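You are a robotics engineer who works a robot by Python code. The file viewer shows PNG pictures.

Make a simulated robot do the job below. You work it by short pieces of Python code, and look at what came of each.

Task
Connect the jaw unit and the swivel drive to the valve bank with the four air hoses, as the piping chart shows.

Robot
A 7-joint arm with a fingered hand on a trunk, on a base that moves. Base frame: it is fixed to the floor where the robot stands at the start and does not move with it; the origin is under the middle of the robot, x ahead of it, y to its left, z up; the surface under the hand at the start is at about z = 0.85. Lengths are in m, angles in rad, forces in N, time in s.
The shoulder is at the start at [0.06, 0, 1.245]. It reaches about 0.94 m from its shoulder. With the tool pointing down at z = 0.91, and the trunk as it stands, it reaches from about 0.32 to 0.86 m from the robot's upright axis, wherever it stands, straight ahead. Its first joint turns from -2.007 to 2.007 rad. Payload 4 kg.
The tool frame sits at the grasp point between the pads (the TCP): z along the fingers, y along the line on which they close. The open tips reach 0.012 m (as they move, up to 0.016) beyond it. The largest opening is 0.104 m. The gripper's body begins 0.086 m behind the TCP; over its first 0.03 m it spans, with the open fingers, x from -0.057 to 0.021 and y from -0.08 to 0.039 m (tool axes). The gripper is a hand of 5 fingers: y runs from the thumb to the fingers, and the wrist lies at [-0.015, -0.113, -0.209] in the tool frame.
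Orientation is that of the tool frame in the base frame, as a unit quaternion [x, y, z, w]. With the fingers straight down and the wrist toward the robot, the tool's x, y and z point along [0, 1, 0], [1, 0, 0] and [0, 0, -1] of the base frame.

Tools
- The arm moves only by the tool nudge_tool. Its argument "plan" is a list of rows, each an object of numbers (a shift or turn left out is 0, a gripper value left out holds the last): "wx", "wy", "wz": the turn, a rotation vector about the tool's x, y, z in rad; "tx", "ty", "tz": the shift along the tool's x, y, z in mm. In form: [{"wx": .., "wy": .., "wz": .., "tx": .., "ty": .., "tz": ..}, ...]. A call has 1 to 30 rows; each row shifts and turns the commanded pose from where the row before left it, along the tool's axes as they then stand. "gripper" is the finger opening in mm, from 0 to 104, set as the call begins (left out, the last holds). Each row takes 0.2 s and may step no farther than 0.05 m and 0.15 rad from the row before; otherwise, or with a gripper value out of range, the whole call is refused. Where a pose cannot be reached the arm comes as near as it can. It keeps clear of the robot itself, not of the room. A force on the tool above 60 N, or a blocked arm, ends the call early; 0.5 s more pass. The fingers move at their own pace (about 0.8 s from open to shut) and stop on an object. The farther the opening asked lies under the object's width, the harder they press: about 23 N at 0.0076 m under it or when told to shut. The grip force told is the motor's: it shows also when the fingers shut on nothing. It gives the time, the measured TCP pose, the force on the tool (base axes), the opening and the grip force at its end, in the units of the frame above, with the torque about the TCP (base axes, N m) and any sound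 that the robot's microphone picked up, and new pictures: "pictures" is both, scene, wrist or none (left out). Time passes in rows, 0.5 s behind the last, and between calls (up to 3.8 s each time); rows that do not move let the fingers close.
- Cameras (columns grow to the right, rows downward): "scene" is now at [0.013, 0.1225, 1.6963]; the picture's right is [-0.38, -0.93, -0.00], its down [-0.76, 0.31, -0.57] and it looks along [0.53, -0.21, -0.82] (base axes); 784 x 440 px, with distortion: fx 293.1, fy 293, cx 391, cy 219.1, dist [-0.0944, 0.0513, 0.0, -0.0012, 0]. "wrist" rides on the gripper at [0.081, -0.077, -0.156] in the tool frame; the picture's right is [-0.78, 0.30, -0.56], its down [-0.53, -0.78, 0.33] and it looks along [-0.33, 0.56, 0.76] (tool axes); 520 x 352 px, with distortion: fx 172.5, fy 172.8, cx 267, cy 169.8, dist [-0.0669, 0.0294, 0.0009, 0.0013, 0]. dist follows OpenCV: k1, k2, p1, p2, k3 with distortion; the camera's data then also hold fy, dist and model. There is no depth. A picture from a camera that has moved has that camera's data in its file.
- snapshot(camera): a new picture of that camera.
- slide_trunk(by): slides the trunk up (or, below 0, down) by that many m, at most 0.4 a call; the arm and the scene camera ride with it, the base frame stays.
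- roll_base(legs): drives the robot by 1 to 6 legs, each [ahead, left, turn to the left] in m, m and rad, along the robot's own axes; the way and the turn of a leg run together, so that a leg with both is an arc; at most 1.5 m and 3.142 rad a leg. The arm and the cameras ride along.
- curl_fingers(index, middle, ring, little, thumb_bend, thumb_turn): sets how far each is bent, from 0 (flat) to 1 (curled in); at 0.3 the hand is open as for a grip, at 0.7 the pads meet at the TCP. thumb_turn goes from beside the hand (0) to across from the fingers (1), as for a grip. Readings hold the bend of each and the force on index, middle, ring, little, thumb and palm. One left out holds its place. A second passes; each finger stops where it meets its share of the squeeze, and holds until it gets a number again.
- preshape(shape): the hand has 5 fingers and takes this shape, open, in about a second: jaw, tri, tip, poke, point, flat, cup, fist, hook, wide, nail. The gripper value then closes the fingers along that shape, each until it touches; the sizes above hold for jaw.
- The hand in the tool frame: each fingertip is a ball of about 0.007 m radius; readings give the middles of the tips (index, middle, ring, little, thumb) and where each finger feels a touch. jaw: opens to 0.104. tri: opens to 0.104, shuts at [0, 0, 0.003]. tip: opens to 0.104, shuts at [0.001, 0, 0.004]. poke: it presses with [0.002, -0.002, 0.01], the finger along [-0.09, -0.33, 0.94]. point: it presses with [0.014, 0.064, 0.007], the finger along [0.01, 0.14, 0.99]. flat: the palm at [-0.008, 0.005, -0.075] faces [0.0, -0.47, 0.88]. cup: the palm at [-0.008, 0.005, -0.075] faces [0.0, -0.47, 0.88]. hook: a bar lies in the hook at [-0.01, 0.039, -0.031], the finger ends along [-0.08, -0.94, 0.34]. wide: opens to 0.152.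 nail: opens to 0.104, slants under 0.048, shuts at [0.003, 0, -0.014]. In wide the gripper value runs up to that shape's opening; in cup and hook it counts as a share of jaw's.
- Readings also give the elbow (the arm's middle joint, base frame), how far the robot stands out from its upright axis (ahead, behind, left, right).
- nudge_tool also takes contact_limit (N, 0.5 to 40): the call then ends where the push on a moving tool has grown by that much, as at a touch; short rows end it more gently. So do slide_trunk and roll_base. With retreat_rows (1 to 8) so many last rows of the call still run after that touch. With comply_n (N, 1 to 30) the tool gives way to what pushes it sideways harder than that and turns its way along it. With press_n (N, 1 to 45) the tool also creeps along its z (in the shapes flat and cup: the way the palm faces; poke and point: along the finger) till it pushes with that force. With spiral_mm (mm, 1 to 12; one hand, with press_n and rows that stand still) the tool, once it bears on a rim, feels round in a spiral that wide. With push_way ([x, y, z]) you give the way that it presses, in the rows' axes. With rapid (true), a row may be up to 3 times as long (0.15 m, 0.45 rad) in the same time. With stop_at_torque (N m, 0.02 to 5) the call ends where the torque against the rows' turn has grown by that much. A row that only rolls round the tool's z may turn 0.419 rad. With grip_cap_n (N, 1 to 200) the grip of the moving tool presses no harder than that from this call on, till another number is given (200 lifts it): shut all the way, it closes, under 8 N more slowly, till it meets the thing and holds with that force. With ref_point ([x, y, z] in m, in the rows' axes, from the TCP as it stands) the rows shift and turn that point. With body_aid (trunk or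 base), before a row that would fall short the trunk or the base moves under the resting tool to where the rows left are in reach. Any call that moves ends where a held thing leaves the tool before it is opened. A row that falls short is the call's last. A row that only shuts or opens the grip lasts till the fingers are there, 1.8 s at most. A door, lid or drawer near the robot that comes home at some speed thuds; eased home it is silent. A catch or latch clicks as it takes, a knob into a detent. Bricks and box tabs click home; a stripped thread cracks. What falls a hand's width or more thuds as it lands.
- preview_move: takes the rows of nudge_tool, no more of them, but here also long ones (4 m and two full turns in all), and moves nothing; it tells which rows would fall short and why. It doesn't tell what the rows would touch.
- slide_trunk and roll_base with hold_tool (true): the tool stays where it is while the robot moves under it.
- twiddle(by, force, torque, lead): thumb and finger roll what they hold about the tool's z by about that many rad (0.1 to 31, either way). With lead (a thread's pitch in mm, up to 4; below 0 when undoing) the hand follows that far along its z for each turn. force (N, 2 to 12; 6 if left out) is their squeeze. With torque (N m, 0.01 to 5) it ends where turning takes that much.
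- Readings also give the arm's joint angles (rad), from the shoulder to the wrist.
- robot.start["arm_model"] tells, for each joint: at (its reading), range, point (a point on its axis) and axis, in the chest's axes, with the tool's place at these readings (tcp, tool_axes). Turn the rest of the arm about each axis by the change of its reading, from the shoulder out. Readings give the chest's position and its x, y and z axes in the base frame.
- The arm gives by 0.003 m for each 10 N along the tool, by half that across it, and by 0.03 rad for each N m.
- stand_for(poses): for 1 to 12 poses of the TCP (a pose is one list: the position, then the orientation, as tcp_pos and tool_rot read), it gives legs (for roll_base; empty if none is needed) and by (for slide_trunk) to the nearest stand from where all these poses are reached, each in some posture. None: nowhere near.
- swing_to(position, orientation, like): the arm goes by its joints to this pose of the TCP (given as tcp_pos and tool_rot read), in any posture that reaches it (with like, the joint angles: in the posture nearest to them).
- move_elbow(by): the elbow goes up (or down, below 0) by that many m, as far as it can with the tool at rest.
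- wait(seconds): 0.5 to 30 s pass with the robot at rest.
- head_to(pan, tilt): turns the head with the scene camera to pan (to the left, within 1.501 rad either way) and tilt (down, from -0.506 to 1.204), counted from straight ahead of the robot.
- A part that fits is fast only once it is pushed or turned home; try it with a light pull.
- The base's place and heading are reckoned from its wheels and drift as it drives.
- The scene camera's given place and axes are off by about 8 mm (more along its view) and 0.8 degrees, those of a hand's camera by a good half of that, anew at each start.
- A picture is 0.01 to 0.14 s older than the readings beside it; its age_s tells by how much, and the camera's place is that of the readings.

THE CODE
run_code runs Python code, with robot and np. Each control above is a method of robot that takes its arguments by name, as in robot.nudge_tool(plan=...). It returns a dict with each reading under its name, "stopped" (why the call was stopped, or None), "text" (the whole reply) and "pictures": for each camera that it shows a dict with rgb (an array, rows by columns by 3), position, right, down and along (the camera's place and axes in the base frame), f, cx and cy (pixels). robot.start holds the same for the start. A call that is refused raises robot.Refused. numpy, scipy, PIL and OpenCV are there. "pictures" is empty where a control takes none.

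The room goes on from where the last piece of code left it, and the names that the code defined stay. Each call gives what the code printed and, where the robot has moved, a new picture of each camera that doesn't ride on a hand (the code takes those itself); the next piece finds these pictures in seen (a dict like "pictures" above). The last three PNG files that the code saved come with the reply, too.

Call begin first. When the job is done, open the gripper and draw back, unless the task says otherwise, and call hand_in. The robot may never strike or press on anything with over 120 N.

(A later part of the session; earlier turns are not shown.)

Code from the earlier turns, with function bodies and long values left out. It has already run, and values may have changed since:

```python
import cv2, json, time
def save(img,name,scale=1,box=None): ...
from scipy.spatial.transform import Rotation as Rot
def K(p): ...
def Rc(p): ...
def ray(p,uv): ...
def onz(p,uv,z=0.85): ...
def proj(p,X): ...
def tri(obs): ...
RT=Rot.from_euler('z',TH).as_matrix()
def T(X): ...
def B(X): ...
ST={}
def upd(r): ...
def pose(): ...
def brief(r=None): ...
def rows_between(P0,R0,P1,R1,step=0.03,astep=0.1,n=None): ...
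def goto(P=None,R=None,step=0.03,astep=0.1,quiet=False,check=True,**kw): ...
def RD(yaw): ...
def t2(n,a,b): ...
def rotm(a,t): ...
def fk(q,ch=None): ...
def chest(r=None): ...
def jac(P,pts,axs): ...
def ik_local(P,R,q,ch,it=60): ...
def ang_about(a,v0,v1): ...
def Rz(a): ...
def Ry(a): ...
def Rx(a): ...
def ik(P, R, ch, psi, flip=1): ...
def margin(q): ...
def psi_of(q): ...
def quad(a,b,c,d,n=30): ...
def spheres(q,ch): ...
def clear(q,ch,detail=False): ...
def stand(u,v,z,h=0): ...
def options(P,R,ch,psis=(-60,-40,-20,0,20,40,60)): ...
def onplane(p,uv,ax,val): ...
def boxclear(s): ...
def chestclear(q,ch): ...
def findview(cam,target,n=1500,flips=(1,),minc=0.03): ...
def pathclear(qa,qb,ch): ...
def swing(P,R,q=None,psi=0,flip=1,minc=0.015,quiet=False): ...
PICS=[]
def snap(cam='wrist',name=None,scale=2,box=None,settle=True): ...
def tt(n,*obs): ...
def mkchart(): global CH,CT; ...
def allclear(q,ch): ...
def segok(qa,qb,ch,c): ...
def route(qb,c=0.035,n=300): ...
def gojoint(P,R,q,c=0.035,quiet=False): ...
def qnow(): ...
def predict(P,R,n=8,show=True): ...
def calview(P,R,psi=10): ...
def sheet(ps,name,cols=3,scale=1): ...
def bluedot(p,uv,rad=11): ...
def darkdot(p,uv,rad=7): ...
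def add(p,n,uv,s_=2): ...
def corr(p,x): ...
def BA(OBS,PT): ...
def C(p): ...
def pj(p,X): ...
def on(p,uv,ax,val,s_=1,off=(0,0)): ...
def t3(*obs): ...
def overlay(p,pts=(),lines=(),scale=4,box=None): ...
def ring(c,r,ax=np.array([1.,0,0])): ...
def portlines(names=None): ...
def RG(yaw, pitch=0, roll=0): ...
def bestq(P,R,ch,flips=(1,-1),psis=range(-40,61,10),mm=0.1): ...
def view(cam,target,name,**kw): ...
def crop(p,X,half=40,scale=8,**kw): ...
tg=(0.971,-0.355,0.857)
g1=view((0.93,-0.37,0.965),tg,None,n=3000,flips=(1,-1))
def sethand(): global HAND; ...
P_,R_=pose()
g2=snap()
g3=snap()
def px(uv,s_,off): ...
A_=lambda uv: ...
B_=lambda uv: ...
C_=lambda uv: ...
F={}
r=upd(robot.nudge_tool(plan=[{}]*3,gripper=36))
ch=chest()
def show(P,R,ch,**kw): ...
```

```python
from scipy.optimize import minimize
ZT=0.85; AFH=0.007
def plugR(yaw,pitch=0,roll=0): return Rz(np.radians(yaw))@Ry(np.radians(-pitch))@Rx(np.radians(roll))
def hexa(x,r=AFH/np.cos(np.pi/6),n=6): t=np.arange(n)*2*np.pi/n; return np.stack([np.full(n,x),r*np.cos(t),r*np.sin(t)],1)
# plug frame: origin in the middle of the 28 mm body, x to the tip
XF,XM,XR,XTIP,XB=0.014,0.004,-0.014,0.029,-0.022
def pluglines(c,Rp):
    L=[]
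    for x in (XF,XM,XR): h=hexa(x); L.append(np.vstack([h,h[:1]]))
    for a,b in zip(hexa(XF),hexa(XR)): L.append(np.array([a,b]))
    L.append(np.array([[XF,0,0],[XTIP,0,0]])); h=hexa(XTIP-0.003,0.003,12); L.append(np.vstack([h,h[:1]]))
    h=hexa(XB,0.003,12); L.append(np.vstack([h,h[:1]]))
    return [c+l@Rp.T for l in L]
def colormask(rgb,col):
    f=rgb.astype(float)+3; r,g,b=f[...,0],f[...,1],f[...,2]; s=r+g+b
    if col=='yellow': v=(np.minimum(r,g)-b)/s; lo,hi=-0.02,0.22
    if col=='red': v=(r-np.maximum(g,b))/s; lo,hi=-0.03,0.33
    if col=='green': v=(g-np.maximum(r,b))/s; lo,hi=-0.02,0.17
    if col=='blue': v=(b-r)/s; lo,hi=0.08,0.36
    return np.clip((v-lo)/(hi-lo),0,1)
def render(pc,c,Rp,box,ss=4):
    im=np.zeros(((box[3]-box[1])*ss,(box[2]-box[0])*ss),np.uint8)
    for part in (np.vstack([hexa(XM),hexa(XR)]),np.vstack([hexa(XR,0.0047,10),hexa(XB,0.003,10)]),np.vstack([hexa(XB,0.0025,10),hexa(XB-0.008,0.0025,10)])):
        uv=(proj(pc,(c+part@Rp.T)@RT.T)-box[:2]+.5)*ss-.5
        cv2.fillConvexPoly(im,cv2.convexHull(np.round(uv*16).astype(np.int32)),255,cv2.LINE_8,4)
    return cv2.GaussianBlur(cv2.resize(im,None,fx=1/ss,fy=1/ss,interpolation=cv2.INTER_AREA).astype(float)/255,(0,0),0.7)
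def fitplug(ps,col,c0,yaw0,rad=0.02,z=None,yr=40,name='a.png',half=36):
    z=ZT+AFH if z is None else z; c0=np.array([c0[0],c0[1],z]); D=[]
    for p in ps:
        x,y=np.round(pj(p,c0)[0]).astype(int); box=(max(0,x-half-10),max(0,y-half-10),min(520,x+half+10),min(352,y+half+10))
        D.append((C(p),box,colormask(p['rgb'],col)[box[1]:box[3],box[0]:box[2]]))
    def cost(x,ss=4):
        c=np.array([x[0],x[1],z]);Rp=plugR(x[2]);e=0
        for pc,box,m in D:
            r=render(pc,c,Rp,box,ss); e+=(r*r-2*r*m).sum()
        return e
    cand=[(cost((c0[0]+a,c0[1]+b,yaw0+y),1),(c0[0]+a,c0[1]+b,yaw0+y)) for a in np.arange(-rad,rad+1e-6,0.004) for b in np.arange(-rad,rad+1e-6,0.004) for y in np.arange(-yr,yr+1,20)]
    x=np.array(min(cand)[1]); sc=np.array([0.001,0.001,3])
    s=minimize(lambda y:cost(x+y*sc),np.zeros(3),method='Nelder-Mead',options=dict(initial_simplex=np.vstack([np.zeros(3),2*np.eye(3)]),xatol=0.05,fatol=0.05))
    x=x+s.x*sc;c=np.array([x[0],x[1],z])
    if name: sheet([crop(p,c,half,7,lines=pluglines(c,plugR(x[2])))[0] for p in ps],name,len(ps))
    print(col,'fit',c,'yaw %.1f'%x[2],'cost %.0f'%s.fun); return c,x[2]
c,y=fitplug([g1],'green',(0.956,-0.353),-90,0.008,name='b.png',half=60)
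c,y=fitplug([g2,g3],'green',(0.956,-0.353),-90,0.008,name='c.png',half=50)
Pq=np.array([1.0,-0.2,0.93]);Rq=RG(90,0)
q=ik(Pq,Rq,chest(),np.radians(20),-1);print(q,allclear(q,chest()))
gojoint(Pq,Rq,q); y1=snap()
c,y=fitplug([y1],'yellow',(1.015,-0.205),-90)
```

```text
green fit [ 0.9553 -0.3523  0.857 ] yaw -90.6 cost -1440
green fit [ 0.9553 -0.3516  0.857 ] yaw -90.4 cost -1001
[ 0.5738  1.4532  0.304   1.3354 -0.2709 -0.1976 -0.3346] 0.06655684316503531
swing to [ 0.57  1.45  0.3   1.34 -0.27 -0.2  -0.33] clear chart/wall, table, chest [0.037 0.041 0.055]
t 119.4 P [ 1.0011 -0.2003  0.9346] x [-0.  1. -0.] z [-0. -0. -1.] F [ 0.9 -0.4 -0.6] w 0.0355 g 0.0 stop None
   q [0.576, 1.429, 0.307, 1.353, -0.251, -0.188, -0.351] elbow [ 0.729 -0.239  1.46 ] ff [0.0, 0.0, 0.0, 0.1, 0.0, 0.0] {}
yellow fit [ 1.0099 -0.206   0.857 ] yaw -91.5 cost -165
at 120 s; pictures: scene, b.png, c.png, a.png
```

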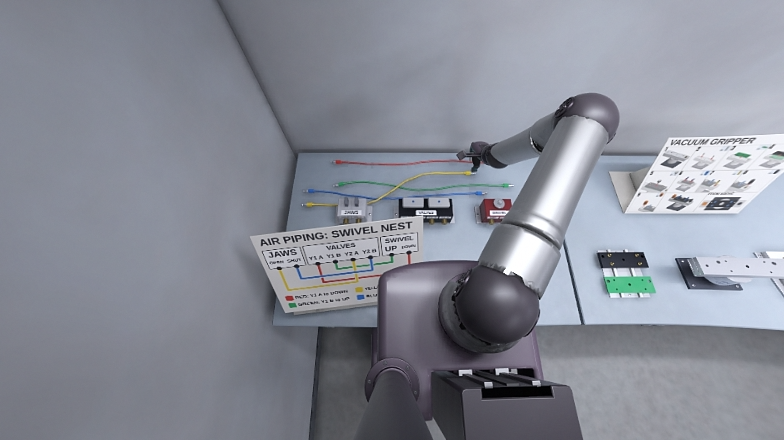

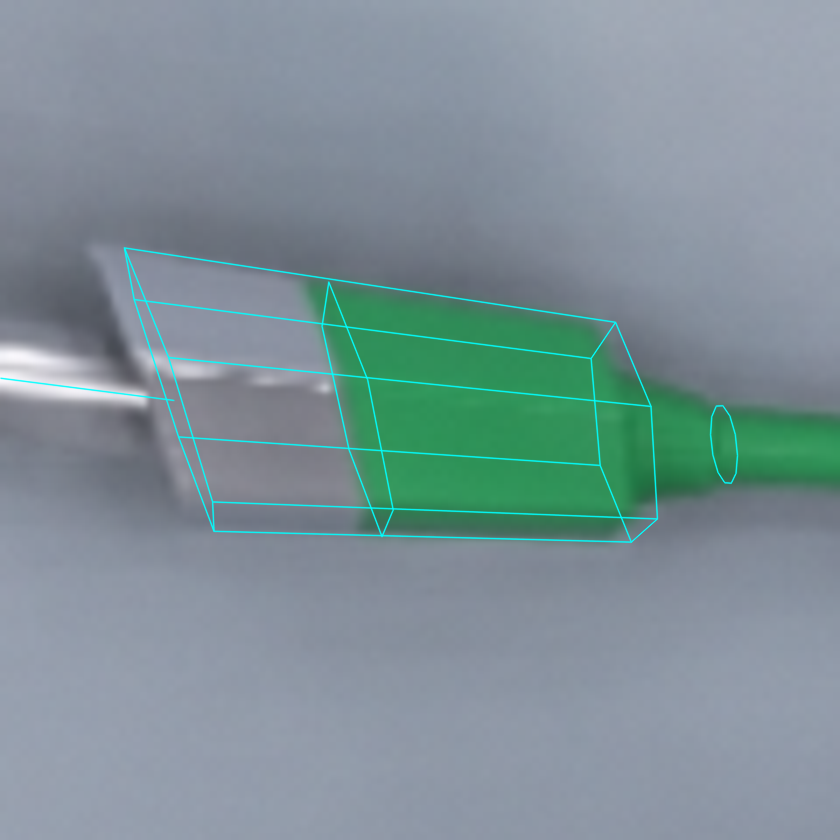

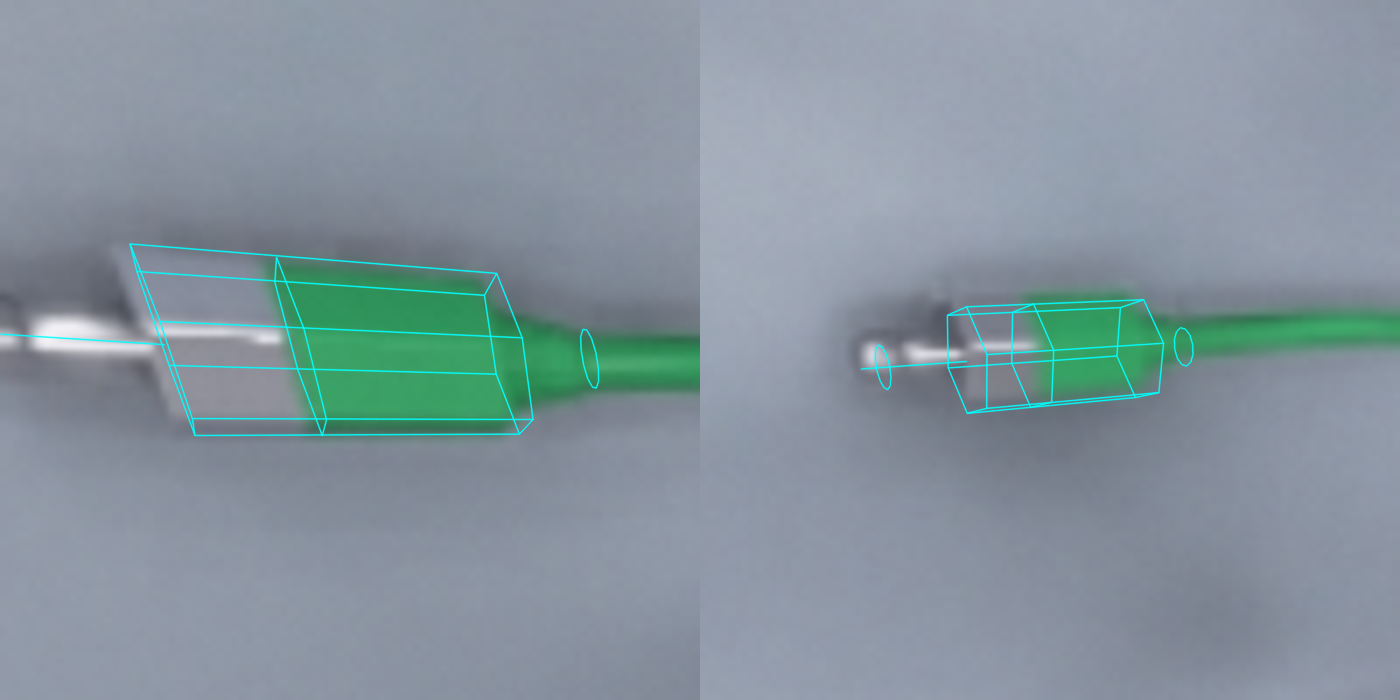

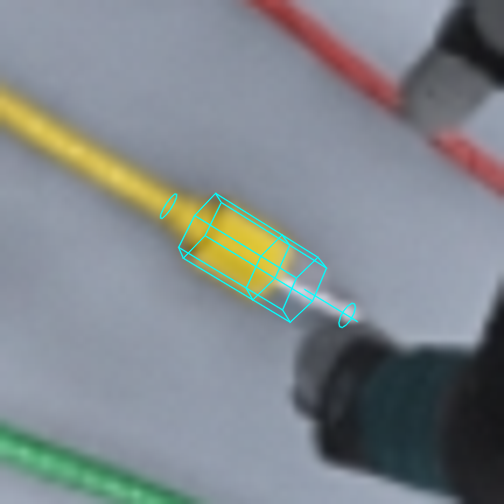

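```python
def settle(): return upd(robot.wait(seconds=0.5))
def fine(P,R,tol=0.0007,n=3,**kw):
    for k in range(n):
        settle(); P0,R0=pose()
        if np.linalg.norm(P0-P)<tol and np.linalg.norm(Rot.from_matrix(R0.T@R).as_rotvec())<0.006: break
        goto(P,R,step=0.01,quiet=True,**kw)
    else: settle()
def tips():
    P,R=pose(); return P+np.array(ST['r']['fingertips'])[[0,4]]@R.T
def simpath(W,q=None,ch=None,n=8):
    q=qnow() if q is None else q; ch=ch or chest(); P0,R0,_,_=fk(q,ch)
    for P,R in W:
        P=np.array(P,float); rv=Rot.from_matrix(R0.T@R).as_rotvec();cs=[];ms=[];q6=[];cc=[]
        for s_ in np.linspace(0,1,n+1)[1:]:
            q,e=ik_local(P0+(P-P0)*s_,R0@Rot.from_rotvec(rv*s_).as_matrix(),q,ch)
            cs.append(clear(q,ch)); ms.append(margin(q) if e<1e-3 else -9); q6.append(abs(q[5])); cc.append(chestclear(q,ch))
        print(P,'clear %.3f chest %.3f margin %.2f |q6|min %.2f'%(min(cs),min(cc),min(ms),min(q6)),q.round(2),'psi %.0f'%np.degrees(psi_of(q)),clear(q,ch,True)[1::2]); P0,R0=P,R
    return q
Rq=RG(88.5,10); c=np.array([1.010,-0.206,0.857])
simpath([(c+[0,0,0.03],Rq),(c,Rq),(c+[0,0.02,0.2],Rq),((0.98,0.05,1.35),Rq),((0.97,0.15,1.55),Rq),((1.01,0.05,1.55),Rq),((1.01,-0.15,1.35),Rq),((0.9,-0.3,1.1),Rq),((0.68,-0.3,0.95),Rq),((0.68,-0.3,0.86),Rq)])
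goto(c+[0,0,0.03],Rq); fine(c+[0,0,0.025],Rq); y2=snap()
c,y=fitplug([y2],'yellow',c,-90,0.008)
```

```text
[ 1.01  -0.206  0.887] clear 0.076 chest 0.109 margin 1.18 |q6|min 0.21 [ 0.31  1.53  0.04  1.24 -0.01 -0.29 -0.34] psi 3 (5, 37)
[ 1.01  -0.206  0.857] clear 0.076 chest 0.096 margin 1.09 |q6|min 0.29 [ 0.31  1.62  0.04  1.15 -0.01 -0.29 -0.34] psi 3 (6, 37)
[ 1.01  -0.186  1.057] clear 0.076 chest 0.107 margin 1.07 |q6|min 0.18 [ 0.25  1.07  0.    1.58  0.06 -0.18 -0.34] psi 0 (24, 37)
[0.98 0.05 1.35] clear 0.080 chest 0.194 margin 0.87 |q6|min 0.03 [-0.92  0.55 -0.87  1.67  0.22  0.49  0.07] psi -25 (0, 37)
[0.97 0.15 1.55] clear 0.107 chest 0.246 margin 0.81 |q6|min 0.57 [-1.09  0.51 -1.01  1.13  0.12  1.11  0.23] psi -31 (0, 37)
[1.01 0.05 1.55] clear 0.076 chest 0.249 margin 0.81 |q6|min 1.05 [-0.83  0.49 -0.95  1.13  0.22  1.05  0.01] psi -29 (0, 37)
[ 1.01 -0.15  1.35] clear 0.076 chest 0.247 margin 0.77 |q6|min 0.48 [-0.29  0.53 -0.64  1.6   0.56  0.48 -0.61] psi -18 (0, 37)
[ 0.9 -0.3  1.1] clear 0.090 chest 0.170 margin 0.81 |q6|min 0.03 [ 1.06  1.01  0.6   1.83  0.59 -0.25 -1.51] psi 29 (24, 37)
[ 0.68 -0.3   0.95] clear 0.174 chest 0.046 margin 0.20 |q6|min 0.32 [ 1.76  1.52  0.57  2.06 -0.19 -0.5  -1.6 ] psi 49 (24, 37)
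[ 0.68 -0.3   0.86] clear 0.171 chest 0.035 margin 0.18 |q6|min 0.48 [ 1.77  1.77  0.53  1.83 -0.33 -0.48 -1.61] psi 54 (24, 37)
t 120.8 P [ 1.0092 -0.2063  0.8855] x [ 0.03  0.99 -0.17] z [-0.   -0.17 -0.99] F [ 0.6 -0.1  0. ] w 0.0355 g 0.0 stop None
   q [0.318, 1.532, 0.042, 1.241, -0.016, -0.298, -0.335] elbow [ 0.771 -0.158  1.421] ff [0.1, 0.1, 0.1, 0.0, 0.0, 0.0] {"joints allow a turn about the tool's z of": [0.524, -1.047]}
yellow fit [ 1.0105 -0.206   0.857 ] yaw -90.8 cost -258
at 125 s; pictures: scene, a.png
```

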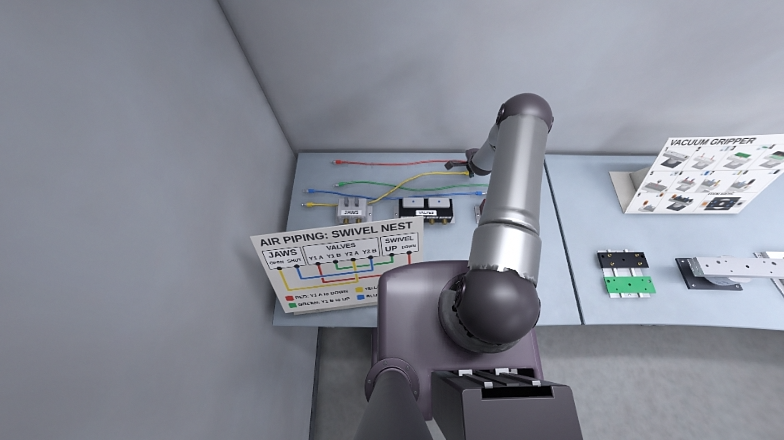

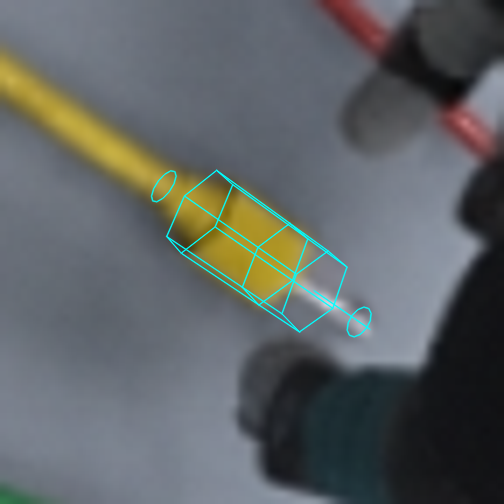

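```python
P0,R0=pose()
r=goto([1.0105,-0.2055,0.853],Rq,step=0.002,contact_limit=3); settle(); brief(); print(tips())
y3=snap(); save(crop(y3,c,45,8,lines=pluglines(c,plugR(y)))[0],'a.png')
```

```text
t 127.9 P [ 1.0098 -0.2057  0.8626] x [ 0.03  0.98 -0.17] z [-0.01 -0.17 -0.99] F [ 1.5 -0.4 -0.6] w 0.0367 g 0.0 stop stopped in row 12: the force on the tool changed by as much as was asked; the commanded pose now lies on the row's line, as far along as the tool got
   q [0.309, 1.6, 0.035, 1.157, -0.012, -0.274, -0.333] elbow [ 0.771 -0.157  1.402] ff [0.1, 0.1, 0.0, 0.0, 0.0, 0.0] {"joints allow a turn about the tool's z of": [0.524, -0.698], 'stopped in row 12': "the force on the tool changed by as much as was asked; the commanded pose now lies on the row's line, as far along as the tool got"}
t 128.4 P [ 1.0098 -0.2058  0.8628] x [ 0.03  0.98 -0.17] z [-0.01 -0.17 -0.99] F [-0.  -0.2  0.1] w 0.0371 g 0.1 stop None
   q [0.309, 1.6, 0.035, 1.157, -0.012, -0.272, -0.333] elbow [ 0.771 -0.157  1.402] ff [0.0, 0.0, 0.0, 0.0, 0.0, 0.0] {'mean force': [-0.3, -0.17, 0.19]}
[[ 1.0352 -0.2074  0.859 ]
 [ 0.9839 -0.2058  0.8602]]
at 129 s; pictures: scene, a.png
```

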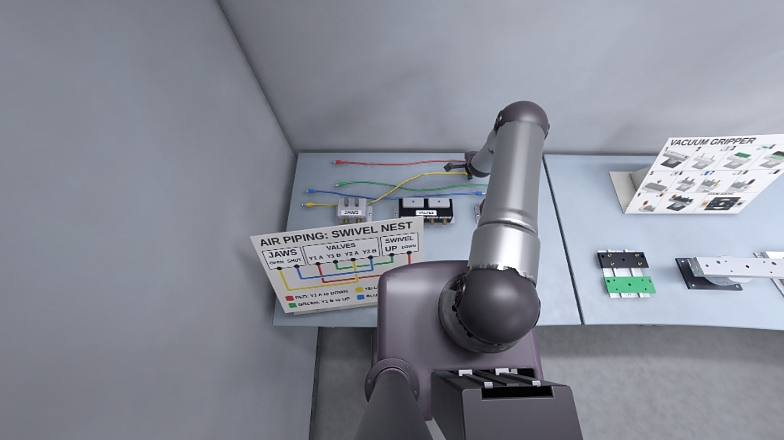

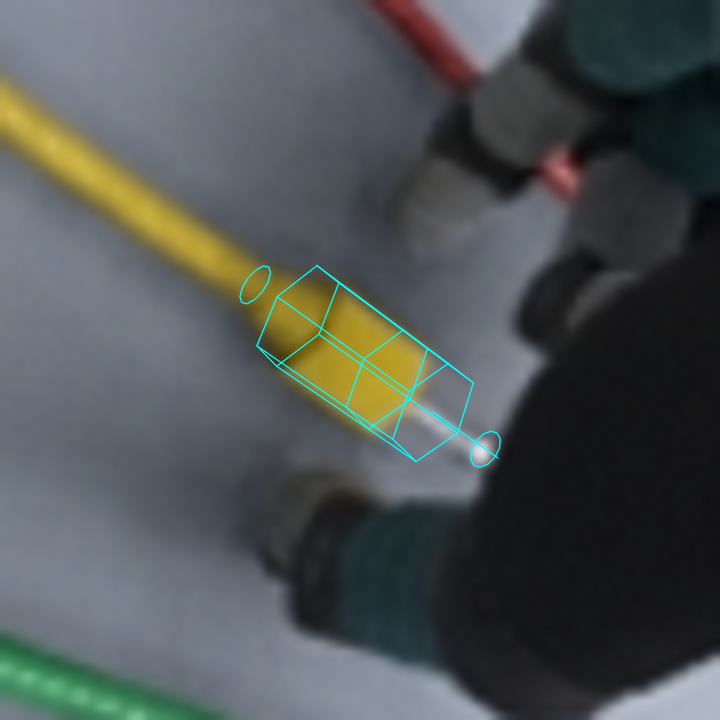

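```python
ZT=0.8515
def grip(w,cap=None,n=5,**kw):
    if cap: kw['grip_cap_n']=cap
    r=upd(robot.nudge_tool(plan=[{}]*n,gripper=w,**kw)); return r
r=grip(0,cap=15); brief(); print(r['fingertips'],r['text'][-400:])
y4=snap()
P0,R0=pose(); goto(P0+[0,0,0.03],step=0.008); y5=snap(); print(ST['r']['fingertips'])
sheet([overlay(p,scale=8,box=(215,165,305,255)) for p in (y4,y5)],'a.png',2)
```

```text
t 131.0 P [ 1.0128 -0.2058  0.864 ] x [ 0.03  0.98 -0.17] z [-0.01 -0.17 -0.99] F [ 0.1 -1.   2.1] w 0.0075 g 5.0 stop None
   q [0.309, 1.599, 0.035, 1.157, -0.012, -0.272, -0.333] elbow [ 0.772 -0.155  1.401] ff [6.3, 0.0, 0.1, 0.0, 5.6, 0.0] {'mean force': [0.31, -0.12, 0.91], 'touch': [[0.0024, 0.006, 0.0066], None, None, None, [0.0009, -0.0097, 0.006]], "joints allow a turn about the tool's z of": [0.524, -0.698]}
[[0.0006, 0.0101, 0.0048], [-0.0097, -0.0042, -0.0516], [-0.0246, -0.0064, -0.0588], [-0.0369, -0.0072, -0.0644], [-0.0001, -0.0152, 0.0025]] -0.272, -0.333]
elbow: [0.654, -0.4384, 1.4012]
joints allow a turn about the tool's z of: [0.524, -0.698]
trunk travel left (down, up): [-0.989, 0.001]
robot x, y, heading: [0.3281, -0.1876, -0.383]
stands out: [0.679, 0.276, 0.276, 0.276]
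chest position: [0.3309, -0.192, 1.4079]
chest axes: [[0.9271, -0.3749, -0.0019], [0.3749, 0.9271, 0.0], [0.0018, -0.0007, 1.0]]
head pan, tilt: [-0.002, 1.15]
t 132.7 P [ 1.012  -0.207   0.8916] x [ 0.03  0.98 -0.17] z [-0.01 -0.17 -0.99] F [-0.1  1.2  0.2] w 0.0074 g 4.6 stop None
   q [0.307, 1.515, 0.033, 1.243, -0.01, -0.276, -0.33] elbow [ 0.767 -0.154  1.43 ] ff [4.9, 0.0, 0.0, 0.0, 5.0, 0.0] {'touch': [[0.002, 0.0056, 0.0063], None, None, None, [0.0013, -0.0094, 0.0059]], "joints allow a turn about the tool's z of": [0.524, -1.571]}
[[0.0006, 0.0101, 0.0048], [-0.0097, -0.0042, -0.0516], [-0.0246, -0.0064, -0.0588], [-0.0369, -0.0072, -0.0644], [-0.0001, -0.0152, 0.0025]]
at 134 s; pictures: scene, a.png
```

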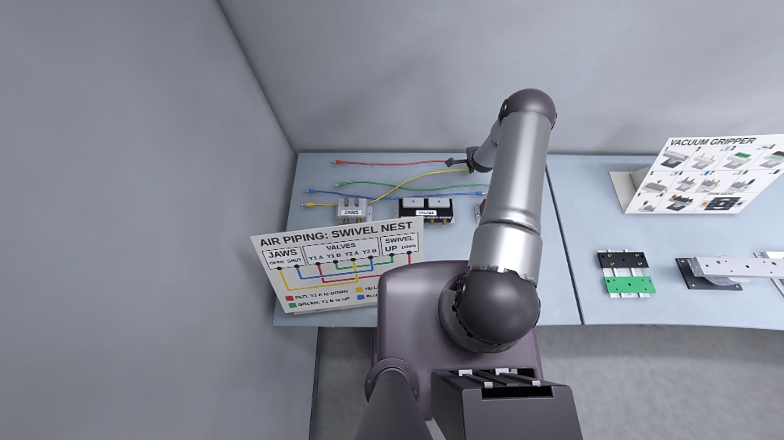

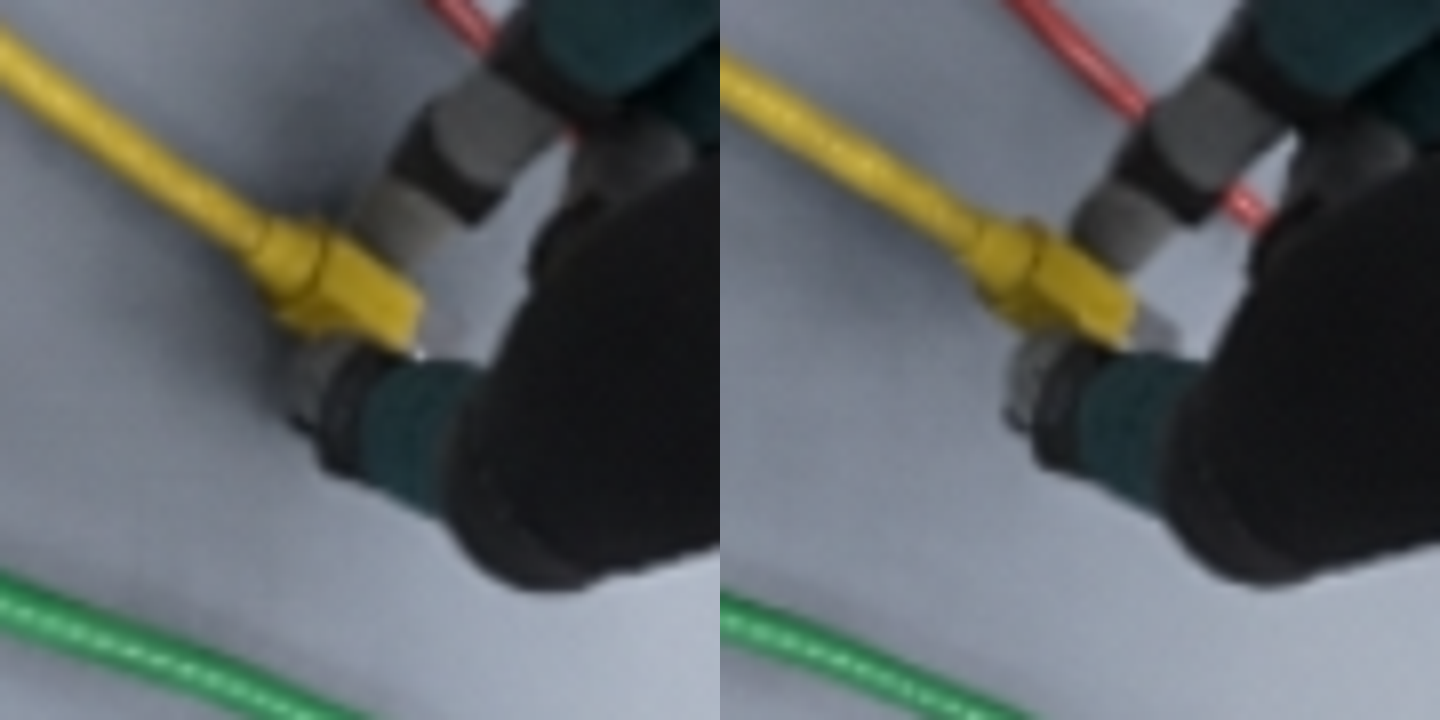

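```python
P0,R0=pose(); goto(P0+[0,0,-0.023],step=0.008,quiet=True)
ims=[]
for cap in (25,200):
    r=grip(0,cap=cap,n=6); brief(); print(r['fingertips']); ims.append(snap())
sheet([overlay(p,scale=8,box=(215,165,305,255)) for p in ims],'a.png',2)
```

```text
t 135.9 P [ 1.0111 -0.2074  0.8701] x [ 0.03  0.98 -0.17] z [-0.01 -0.17 -0.99] F [ 0.5 -0.7  0.5] w 0.0061 g 4.7 stop None
   q [0.309, 1.581, 0.033, 1.178, -0.016, -0.276, -0.33] elbow [ 0.768 -0.154  1.407] ff [4.6, 0.0, 0.0, 0.0, 4.8, 0.1] {'mean force': [-0.11, 0.18, -0.16], 'touch': [[0.001, 0.0054, 0.0074], None, None, None, [0.0013, -0.0083, 0.006]], "joints allow a turn about the tool's z of": [0.524, -0.873]}
[[0.0013, 0.0094, 0.0047], [-0.0097, -0.0042, -0.0516], [-0.0251, -0.0057, -0.0583], [-0.0369, -0.0072, -0.0644], [0.0004, -0.0135, 0.0033]]
t 137.7 P [ 1.0111 -0.2074  0.8701] x [ 0.03  0.98 -0.17] z [-0.01 -0.17 -0.99] F [0.5 1.3 0.1] w 0.0061 g 5.3 stop None
   q [0.309, 1.581, 0.033, 1.178, -0.016, -0.276, -0.33] elbow [ 0.768 -0.154  1.407] ff [4.6, 0.0, 0.0, 0.0, 4.8, 0.0] {'mean force': [-0.29, 0.09, -0.09], 'touch': [[0.0013, 0.0053, 0.0076], None, None, None, [0.0017, -0.0085, 0.0062]], "joints allow a turn about the tool's z of": [0.524, -0.873]}
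[[0.0013, 0.0094, 0.0047], [-0.0097, -0.0042, -0.0516], [-0.0251, -0.0057, -0.0583], [-0.0369, -0.0072, -0.0644], [0.0004, -0.0135, 0.0033]]
at 138 s; pictures: scene, a.png
```

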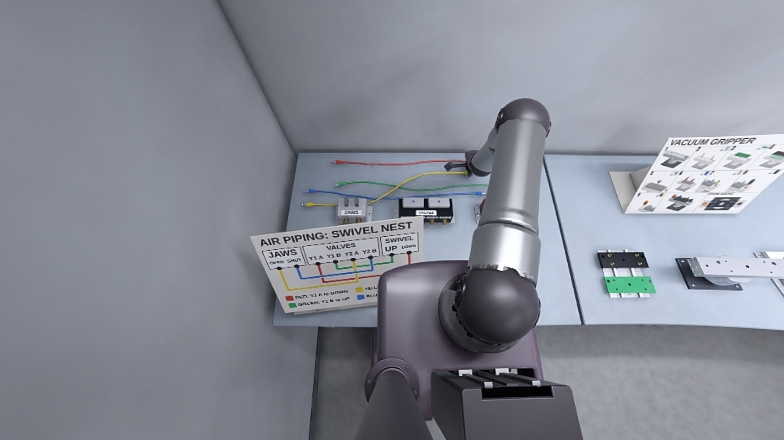

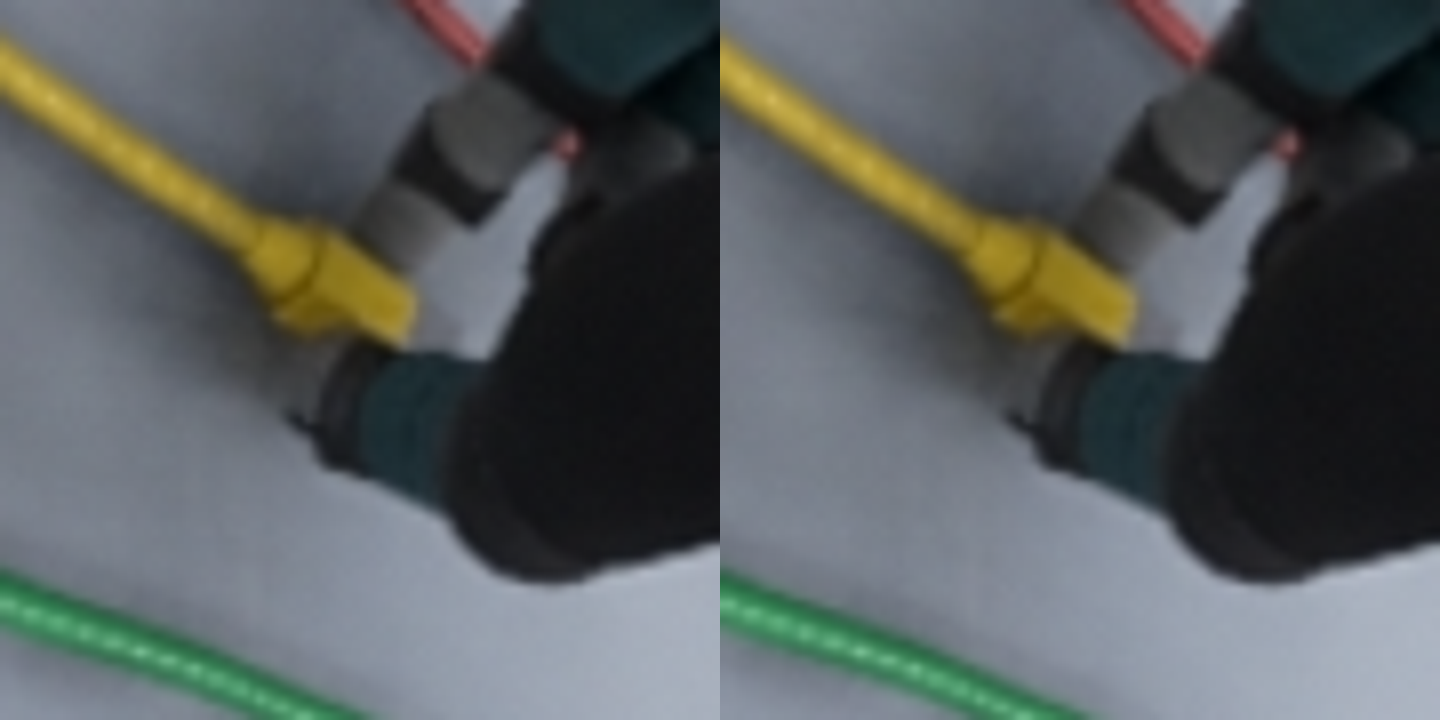

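```python
P0,R0=pose(); goto([1.0105,-0.2055,0.8645],Rq,step=0.003,quiet=True)
grip(36); P0,R0=pose(); goto(P0+[0,0,0.05],step=0.015,quiet=True)
r=upd(robot.preshape(shape='nail')); print(r['fingertips'],r['gripper_width'])
for w_ in (48,36,28,20,14):
    r=grip(w_); print(w_,r['gripper_width'],np.array(r['fingertips'])[[0,4,1]].tolist(),r['bend'])
r=grip(28); y6=snap(); c,y=fitplug([y6],'yellow',c,-90,0.008,half=45)
```

```text
[[0.0, 0.0581, 0.0026], [-0.0092, -0.004, -0.0468], [-0.0249, -0.0071, -0.055], [-0.0366, -0.0076, -0.0612], [-0.0004, -0.0584, 0.0025]] 0.1041
48 0.0484 [[0.0011, 0.0316, -0.0149], [0.0007, -0.0324, -0.014], [-0.0092, -0.004, -0.0468]] [0.6, 0.93, 0.95, 0.96, 0.38, 1.0]
36 0.0369 [[0.0017, 0.0244, -0.0141], [0.0021, -0.0265, -0.0155], [-0.0092, -0.004, -0.0468]] [0.67, 0.93, 0.95, 0.96, 0.46, 1.0]
28 0.0273 [[0.0016, 0.0214, -0.0146], [0.0015, -0.022, -0.0146], [-0.0088, -0.0044, -0.0471]] [0.71, 0.93, 0.95, 0.96, 0.5, 1.0]
20 0.0192 [[0.0026, 0.0169, -0.014], [0.0027, -0.0175, -0.0155], [-0.0102, -0.004, -0.0473]] [0.72, 0.93, 0.95, 0.96, 0.5, 1.0]
14 0.0137 [[0.0034, 0.0142, -0.0129], [0.002, -0.0159, -0.0156], [-0.0102, -0.004, -0.0473]] [0.73, 0.93, 0.95, 0.96, 0.5, 1.0]
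yellow fit [ 1.0071 -0.204   0.8585] yaw -90.8 cost -208
at 154 s; pictures: scene, a.png
```

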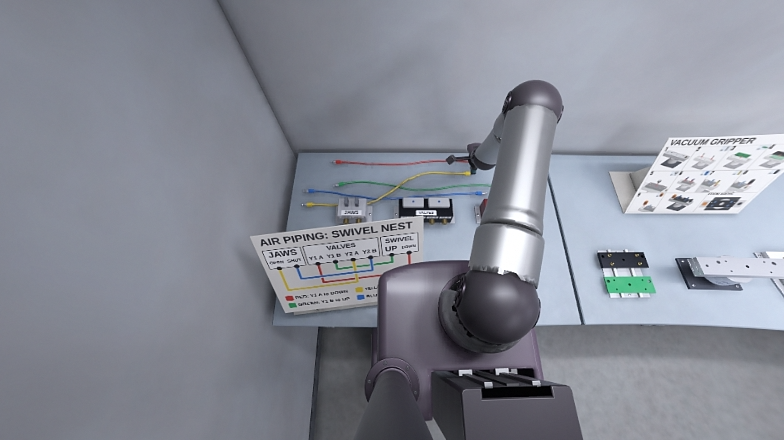

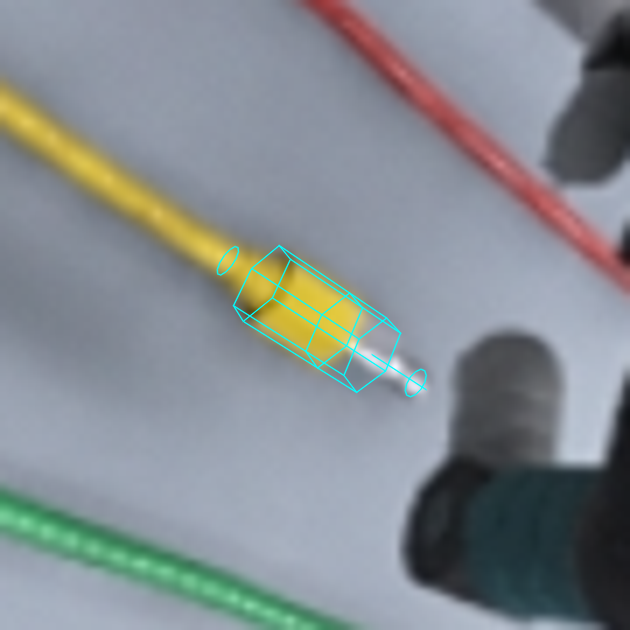

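```python
def mid(): f=np.array(ST['r']['fingertips']); return (f[0]+f[4])/2
m=mid(); print(m)
Pg=c+[0,-0.001,0]-Rq@m
fine(Pg+[0,0,0.012],Rq)
r=goto(Pg+[0,0,-0.006],Rq,step=0.002,contact_limit=3); settle(); print(tips())
r=upd(robot.nudge_tool(plan=[{}]*3,press_n=3)); brief(); print(tips())
y7=snap(settle=False)
r=grip(0,cap=5,n=6,press_n=3); brief(); print(r['fingertips'],tips())
P0,R0=pose(); goto(P0+[0,0,0.008],step=0.008); y8=snap()
r=grip(0,cap=200,n=6); brief(); print(r['fingertips']); y9=snap()
sheet([overlay(p,scale=6,box=(225,165,315,255)) for p in (y7,y8,y9)],'a.png',3)
```

```text
[ 0.0018  0.0001 -0.0141]
t 161.4 P [ 1.0072 -0.2097  0.8463] x [ 0.02  0.98 -0.17] z [-0.01 -0.17 -0.98] F [-0.5  0.2  0.1] w 0.0278 g 0.0 stop stopped in row 9: the force on the tool changed by as much as was asked; the commanded pose now lies on the row's line, as far along as the tool got
   q [0.319, 1.651, 0.037, 1.117, -0.038, -0.291, -0.321] elbow [ 0.769 -0.159  1.379] ff [1.0, 0.0, 0.0, 0.1, 0.1, 0.0] {'touch': [[0.0059, 0.0182, -0.0067], None, None, None, None], "joints allow a turn about the tool's z of": [0.524, -0.524], 'stopped in row 9': "the force on the tool changed by as much as was asked; the commanded pose now lies on the row's line, as far along as the tool got"}
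[[ 1.0286 -0.2063  0.8607]
 [ 0.9862 -0.2047  0.861 ]]
t 162.9 P [ 1.0057 -0.209   0.8442] x [ 0.02  0.98 -0.17] z [-0.   -0.17 -0.98] F [-0.8 -0.9  2.1] w 0.0289 g 0.0 stop None
   q [0.321, 1.655, 0.037, 1.115, -0.04, -0.293, -0.319] elbow [ 0.766 -0.158  1.38 ] ff [2.5, 0.0, 0.0, 0.0, 0.0, 0.1] {'mean force': [-0.47, 0.05, 2.62], 'touch': [[0.0049, 0.0172, -0.0069], None, None, None, None], "joints allow a turn about the tool's z of": [0.524, -0.524]}
[[ 1.0271 -0.2056  0.8585]
 [ 0.9846 -0.204   0.8587]]
t 165.5 P [ 1.0069 -0.2097  0.8451] x [ 0.02  0.98 -0.17] z [-0.01 -0.17 -0.98] F [-1.   0.4  3.4] w 0.011 g 5.0 stop None
   q [0.321, 1.651, 0.037, 1.119, -0.04, -0.293, -0.319] elbow [ 0.768 -0.158  1.38 ] ff [7.8, 0.0, 0.1, 0.0, 6.4, 0.0] {'mean force': [-0.56, 0.11, 2.99], 'touch': [[0.0049, 0.0069, -0.0115], None, None, None, [0.0033, -0.0126, -0.0134]], "joints allow a turn about the tool's z of": [0.524, -0.524]}
[[0.0041, 0.009, -0.0138], [-0.0083, -0.0027, -0.0553], [-0.0256, -0.006, -0.0628], [-0.0371, -0.0068, -0.07], [0.0021, -0.017, -0.0161]] [[ 1.0161 -0.2035  0.858 ]
 [ 0.9901 -0.2044  0.8606]]
t 166.3 P [ 1.0056 -0.2089  0.8514] x [ 0.02  0.98 -0.17] z [-0.01 -0.17 -0.98] F [-0.4 -0.5  0.2] w 0.0104 g 4.8 stop None
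   q [0.321, 1.632, 0.037, 1.141, -0.04, -0.297, -0.319] elbow [ 0.768 -0.159  1.388] ff [5.1, 0.0, 0.0, 0.0, 4.4, 0.1] {'touch': [[0.0035, 0.0035, -0.0134], None, None, None, [0.0022, -0.0124, -0.0123]], "joints allow a turn about the tool's z of": [0.524, -0.698]}
t 168.1 P [ 1.0058 -0.2089  0.8516] x [ 0.02  0.98 -0.17] z [-0.01 -0.17 -0.98] F [ 0.4  0.3 -0.3] w 0.0052 g 23.1 stop None
   q [0.321, 1.632, 0.037, 1.141, -0.04, -0.295, -0.319] elbow [ 0.768 -0.159  1.388] ff [22.0, 0.1, 0.0, 0.1, 20.6, 0.0] {'mean force': [0.01, -0.09, -0.18], 'touch': [[0.0027, 0.0044, -0.0115], None, None, None, [0.0032, -0.0097, -0.0114]], "joints allow a turn about the tool's z of": [0.524, -0.698]}
[[0.0038, 0.0084, -0.0127], [-0.0082, -0.0033, -0.0583], [-0.0252, -0.0042, -0.0643], [-0.0373, -0.0066, -0.0702], [0.0036, -0.0146, -0.0135]]
at 169 s; pictures: scene, a.png
```

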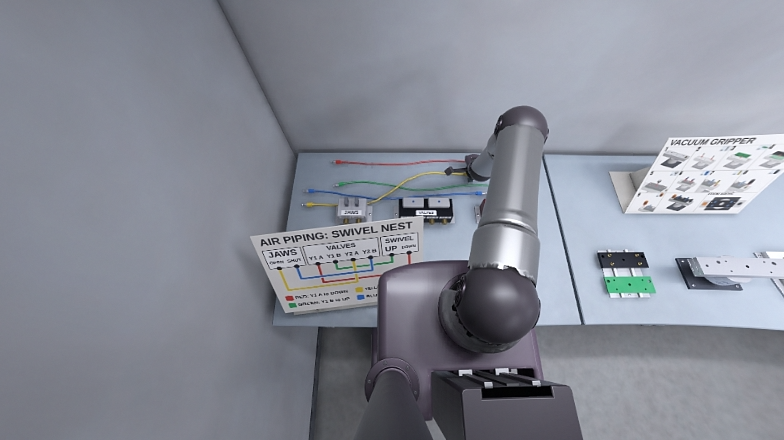

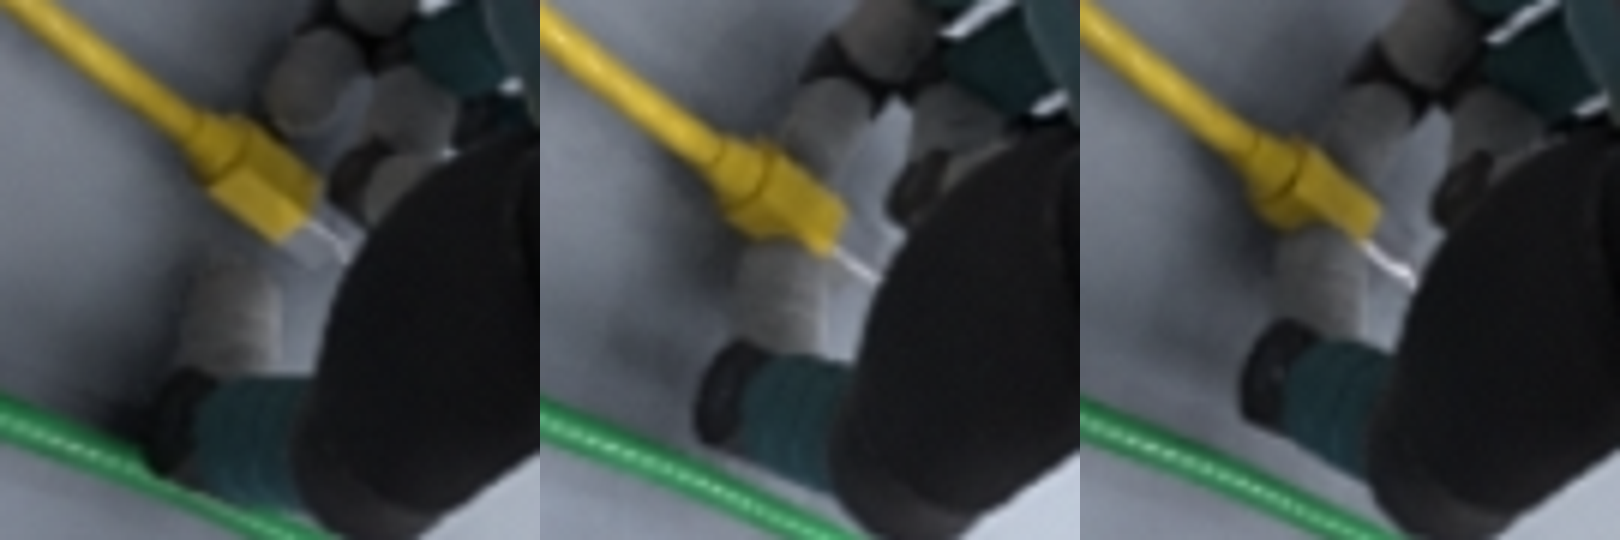

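```python
def camT(p):
    pc=C(p); return p['R'].T@(T(pc['position'])-p['P']), p['R'].T@RT.T@Rc(pc)
cs=[camT(p) for p in PICS]; CP=np.mean([c_[0] for c_ in cs],0); CR=Rot.from_matrix([c_[1] for c_ in cs]).mean().as_matrix()
print(CP,np.std([c_[0] for c_ in cs],0),CR, np.std([Rot.from_matrix(CR.T@c_[1]).as_rotvec() for c_ in cs],0))
TC=dict(position=CP,right=CR[:,0],down=CR[:,1],along=CR[:,2],f=y9['f'],fy=y9['fy'],cx=y9['cx'],cy=y9['cy'],dist=y9['dist'])
def ont(uv,ax,val):
    o,d=ray(TC,uv); return o+d*(val-o[ax])/d[ax]
print('tips px',proj(TC,np.array(y9['r']['fingertips'])[[0,4]]))
im=overlay(y9,scale=8,box=(230,130,340,260))
for f in list(np.array(y9['r']['fingertips']))+[t for t in y9['r']['touch'] if t]:
    uv=(proj(TC,f)[0]-[230,130]+.5)*8-.5; cv2.drawMarker(im,tuple(int(a) for a in uv),(255,0,255),cv2.MARKER_CROSS,12,1)
save(im,'a.png')
print(ont((260,226),0,0.003),ont((280,172),0,0.004),ont((292,158),0,0.005))
```

```text
[ 0.0789 -0.0814 -0.161 ] [0.0005 0.001  0.0009] [[-0.776  -0.5405 -0.3251]
 [ 0.3023 -0.7711  0.5604]
 [-0.5535  0.3366  0.7618]] [0.0015 0.0012 0.0013]
tips px [[270.0071 189.3706]
 [263.9666 208.2106]]
[ 0.003  -0.0337 -0.0167] [ 0.004   0.0285 -0.0222] [ 0.005   0.0397 -0.0397]
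at 169 s; pictures: a.png
```

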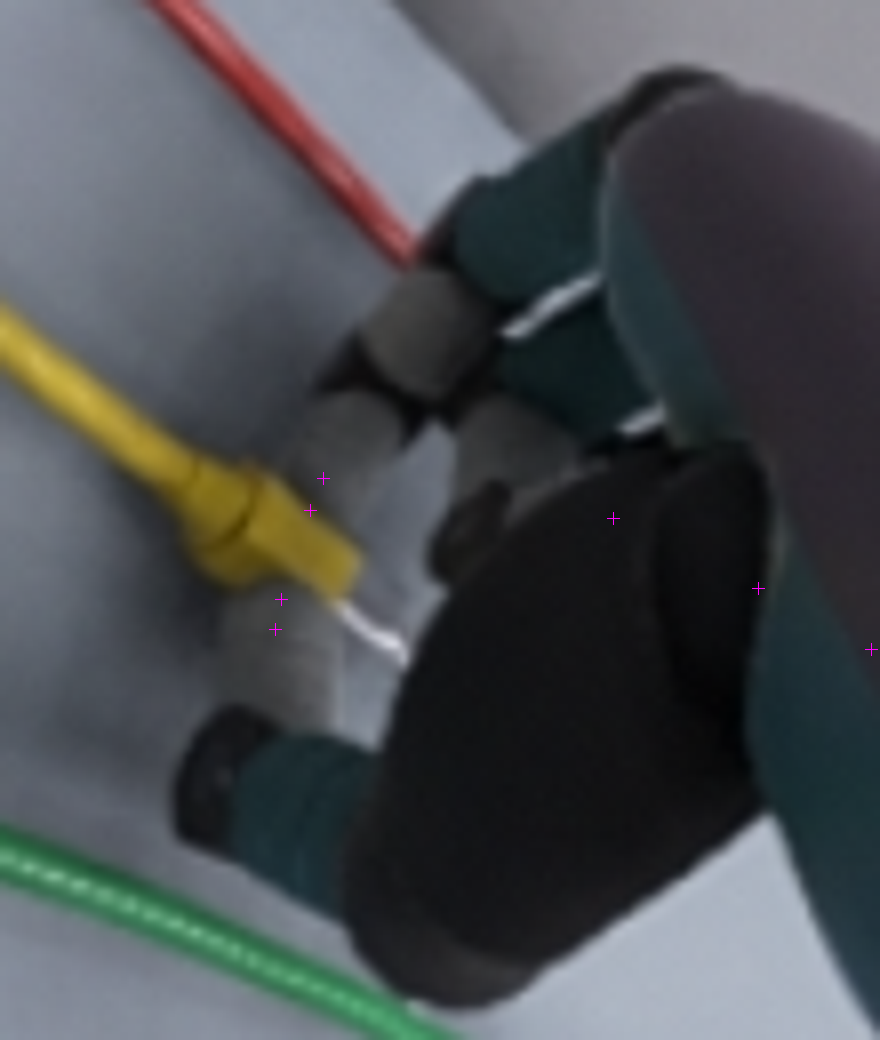

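```python
P0,R0=pose(); goto(P0+[0,0,-0.005],step=0.002,quiet=True)
grip(28); P0,R0=pose(); goto(P0+[0,0,0.06],step=0.015,quiet=True)
def pick(c,R,col,shape,opening=28,press=3,yaw=-90,along=0.0,refit=True):
    if ST['r']['shape']!=shape: upd(robot.preshape(shape=shape))
    grip(opening); m=mid()
    fine(c-R@m+[0,0,0.025],R,tol=0.0015)
    if refit: p=snap(settle=False); c,yaw=fitplug([p],col,c,yaw,0.008,yr=20,half=45,name='c.png')
    Pg=c+plugR(yaw)@[along,0,0]-R@m
    fine(Pg+[0,0,0.012],R)
    goto(Pg+[0,0,-0.006],R,step=0.002,contact_limit=3,quiet=True)
    upd(robot.nudge_tool(plan=[{}]*3,press_n=press)); print('down',tips().ravel(),ST['r'].get('touch'))
    r=grip(0,cap=5,n=6,press_n=press); print('shut',tips().ravel(),r['gripper_width'],r['finger forces'],r.get('touch'))
    return c,yaw
c,y=pick(c,Rq,'yellow','tip')
P0,R0=pose(); goto(P0+[0,0,0.008],step=0.008); y8=snap()
r=grip(0,cap=200,n=6); brief(); print(r['fingertips']); y10=snap()
sheet([overlay(p,scale=7,box=(215,165,305,255)) for p in (y8,y10)],'a.png',2)
```

```text
yellow fit [ 1.0017 -0.2035  0.8585] yaw -93.4 cost -248
t 184.2 P [ 1.0025 -0.2017  0.8628] x [ 0.03  0.98 -0.17] z [-0.   -0.17 -0.98] F [-0.2  0.9  0. ] w 0.0295 g 0.0 stop stopped in row 9: the force on the tool changed by as much as was asked; the commanded pose now lies on the row's line, as far along as the tool got
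   q [0.302, 1.592, 0.026, 1.204, -0.026, -0.325, -0.309] elbow [ 0.769 -0.152  1.403] ff [0.3, 0.0, 0.0, 0.0, 0.0, 0.0] {"joints allow a turn about the tool's z of": [0.524, -0.698], 'stopped in row 9': "the force on the tool changed by as much as was asked; the commanded pose now lies on the row's line, as far along as the tool got"}
down [ 1.024  -0.2041  0.8582  0.9801 -0.2028  0.8592] [[0.0033, 0.0235, 0.0116], None, None, None, [0.0032, -0.026, 0.0121]]
shut [ 1.0122 -0.2026  0.8591  0.9879 -0.203   0.8591] 0.0126 [5.6, 0.1, 0.0, 0.0, 4.1, 0.0] [[0.0013, 0.0072, 0.0054], None, None, None, [-0.0003, -0.0082, 0.0045]]
t 187.7 P [ 1.0007 -0.2012  0.8689] x [ 0.03  0.98 -0.17] z [-0.   -0.17 -0.98] F [ 0.7 -0.3 -0.8] w 0.0123 g 4.5 stop None
   q [0.304, 1.571, 0.024, 1.227, -0.028, -0.326, -0.307] elbow [ 0.772 -0.153  1.41 ] ff [3.9, 0.0, 0.0, 0.0, 3.8, 0.1] {'touch': [[0.0003, 0.0058, 0.0062], None, None, None, [0.0004, -0.009, 0.0056]], "joints allow a turn about the tool's z of": [0.524, -0.873]}
t 189.5 P [ 1.0008 -0.2012  0.869 ] x [ 0.03  0.98 -0.17] z [-0.   -0.17 -0.98] F [-0.3  1.2  0.2] w 0.0123 g 4.9 stop None
   q [0.304, 1.571, 0.024, 1.227, -0.028, -0.326, -0.307] elbow [ 0.772 -0.153  1.41 ] ff [3.8, 0.0, 0.0, 0.1, 3.7, 0.1] {'mean force': [-0.03, 0.03, -0.25], 'touch': [[0.0008, 0.007, 0.0057], None, None, None, [-0.0003, -0.0093, 0.0056]], "joints allow a turn about the tool's z of": [0.524, -0.873]}
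[[0.0008, 0.0107, 0.0033], [-0.0087, -0.0027, -0.0519], [-0.0249, -0.0061, -0.0596], [-0.0359, -0.0075, -0.0648], [-0.0002, -0.0136, 0.0033]]
at 190 s; pictures: scene, c.png, a.png
```

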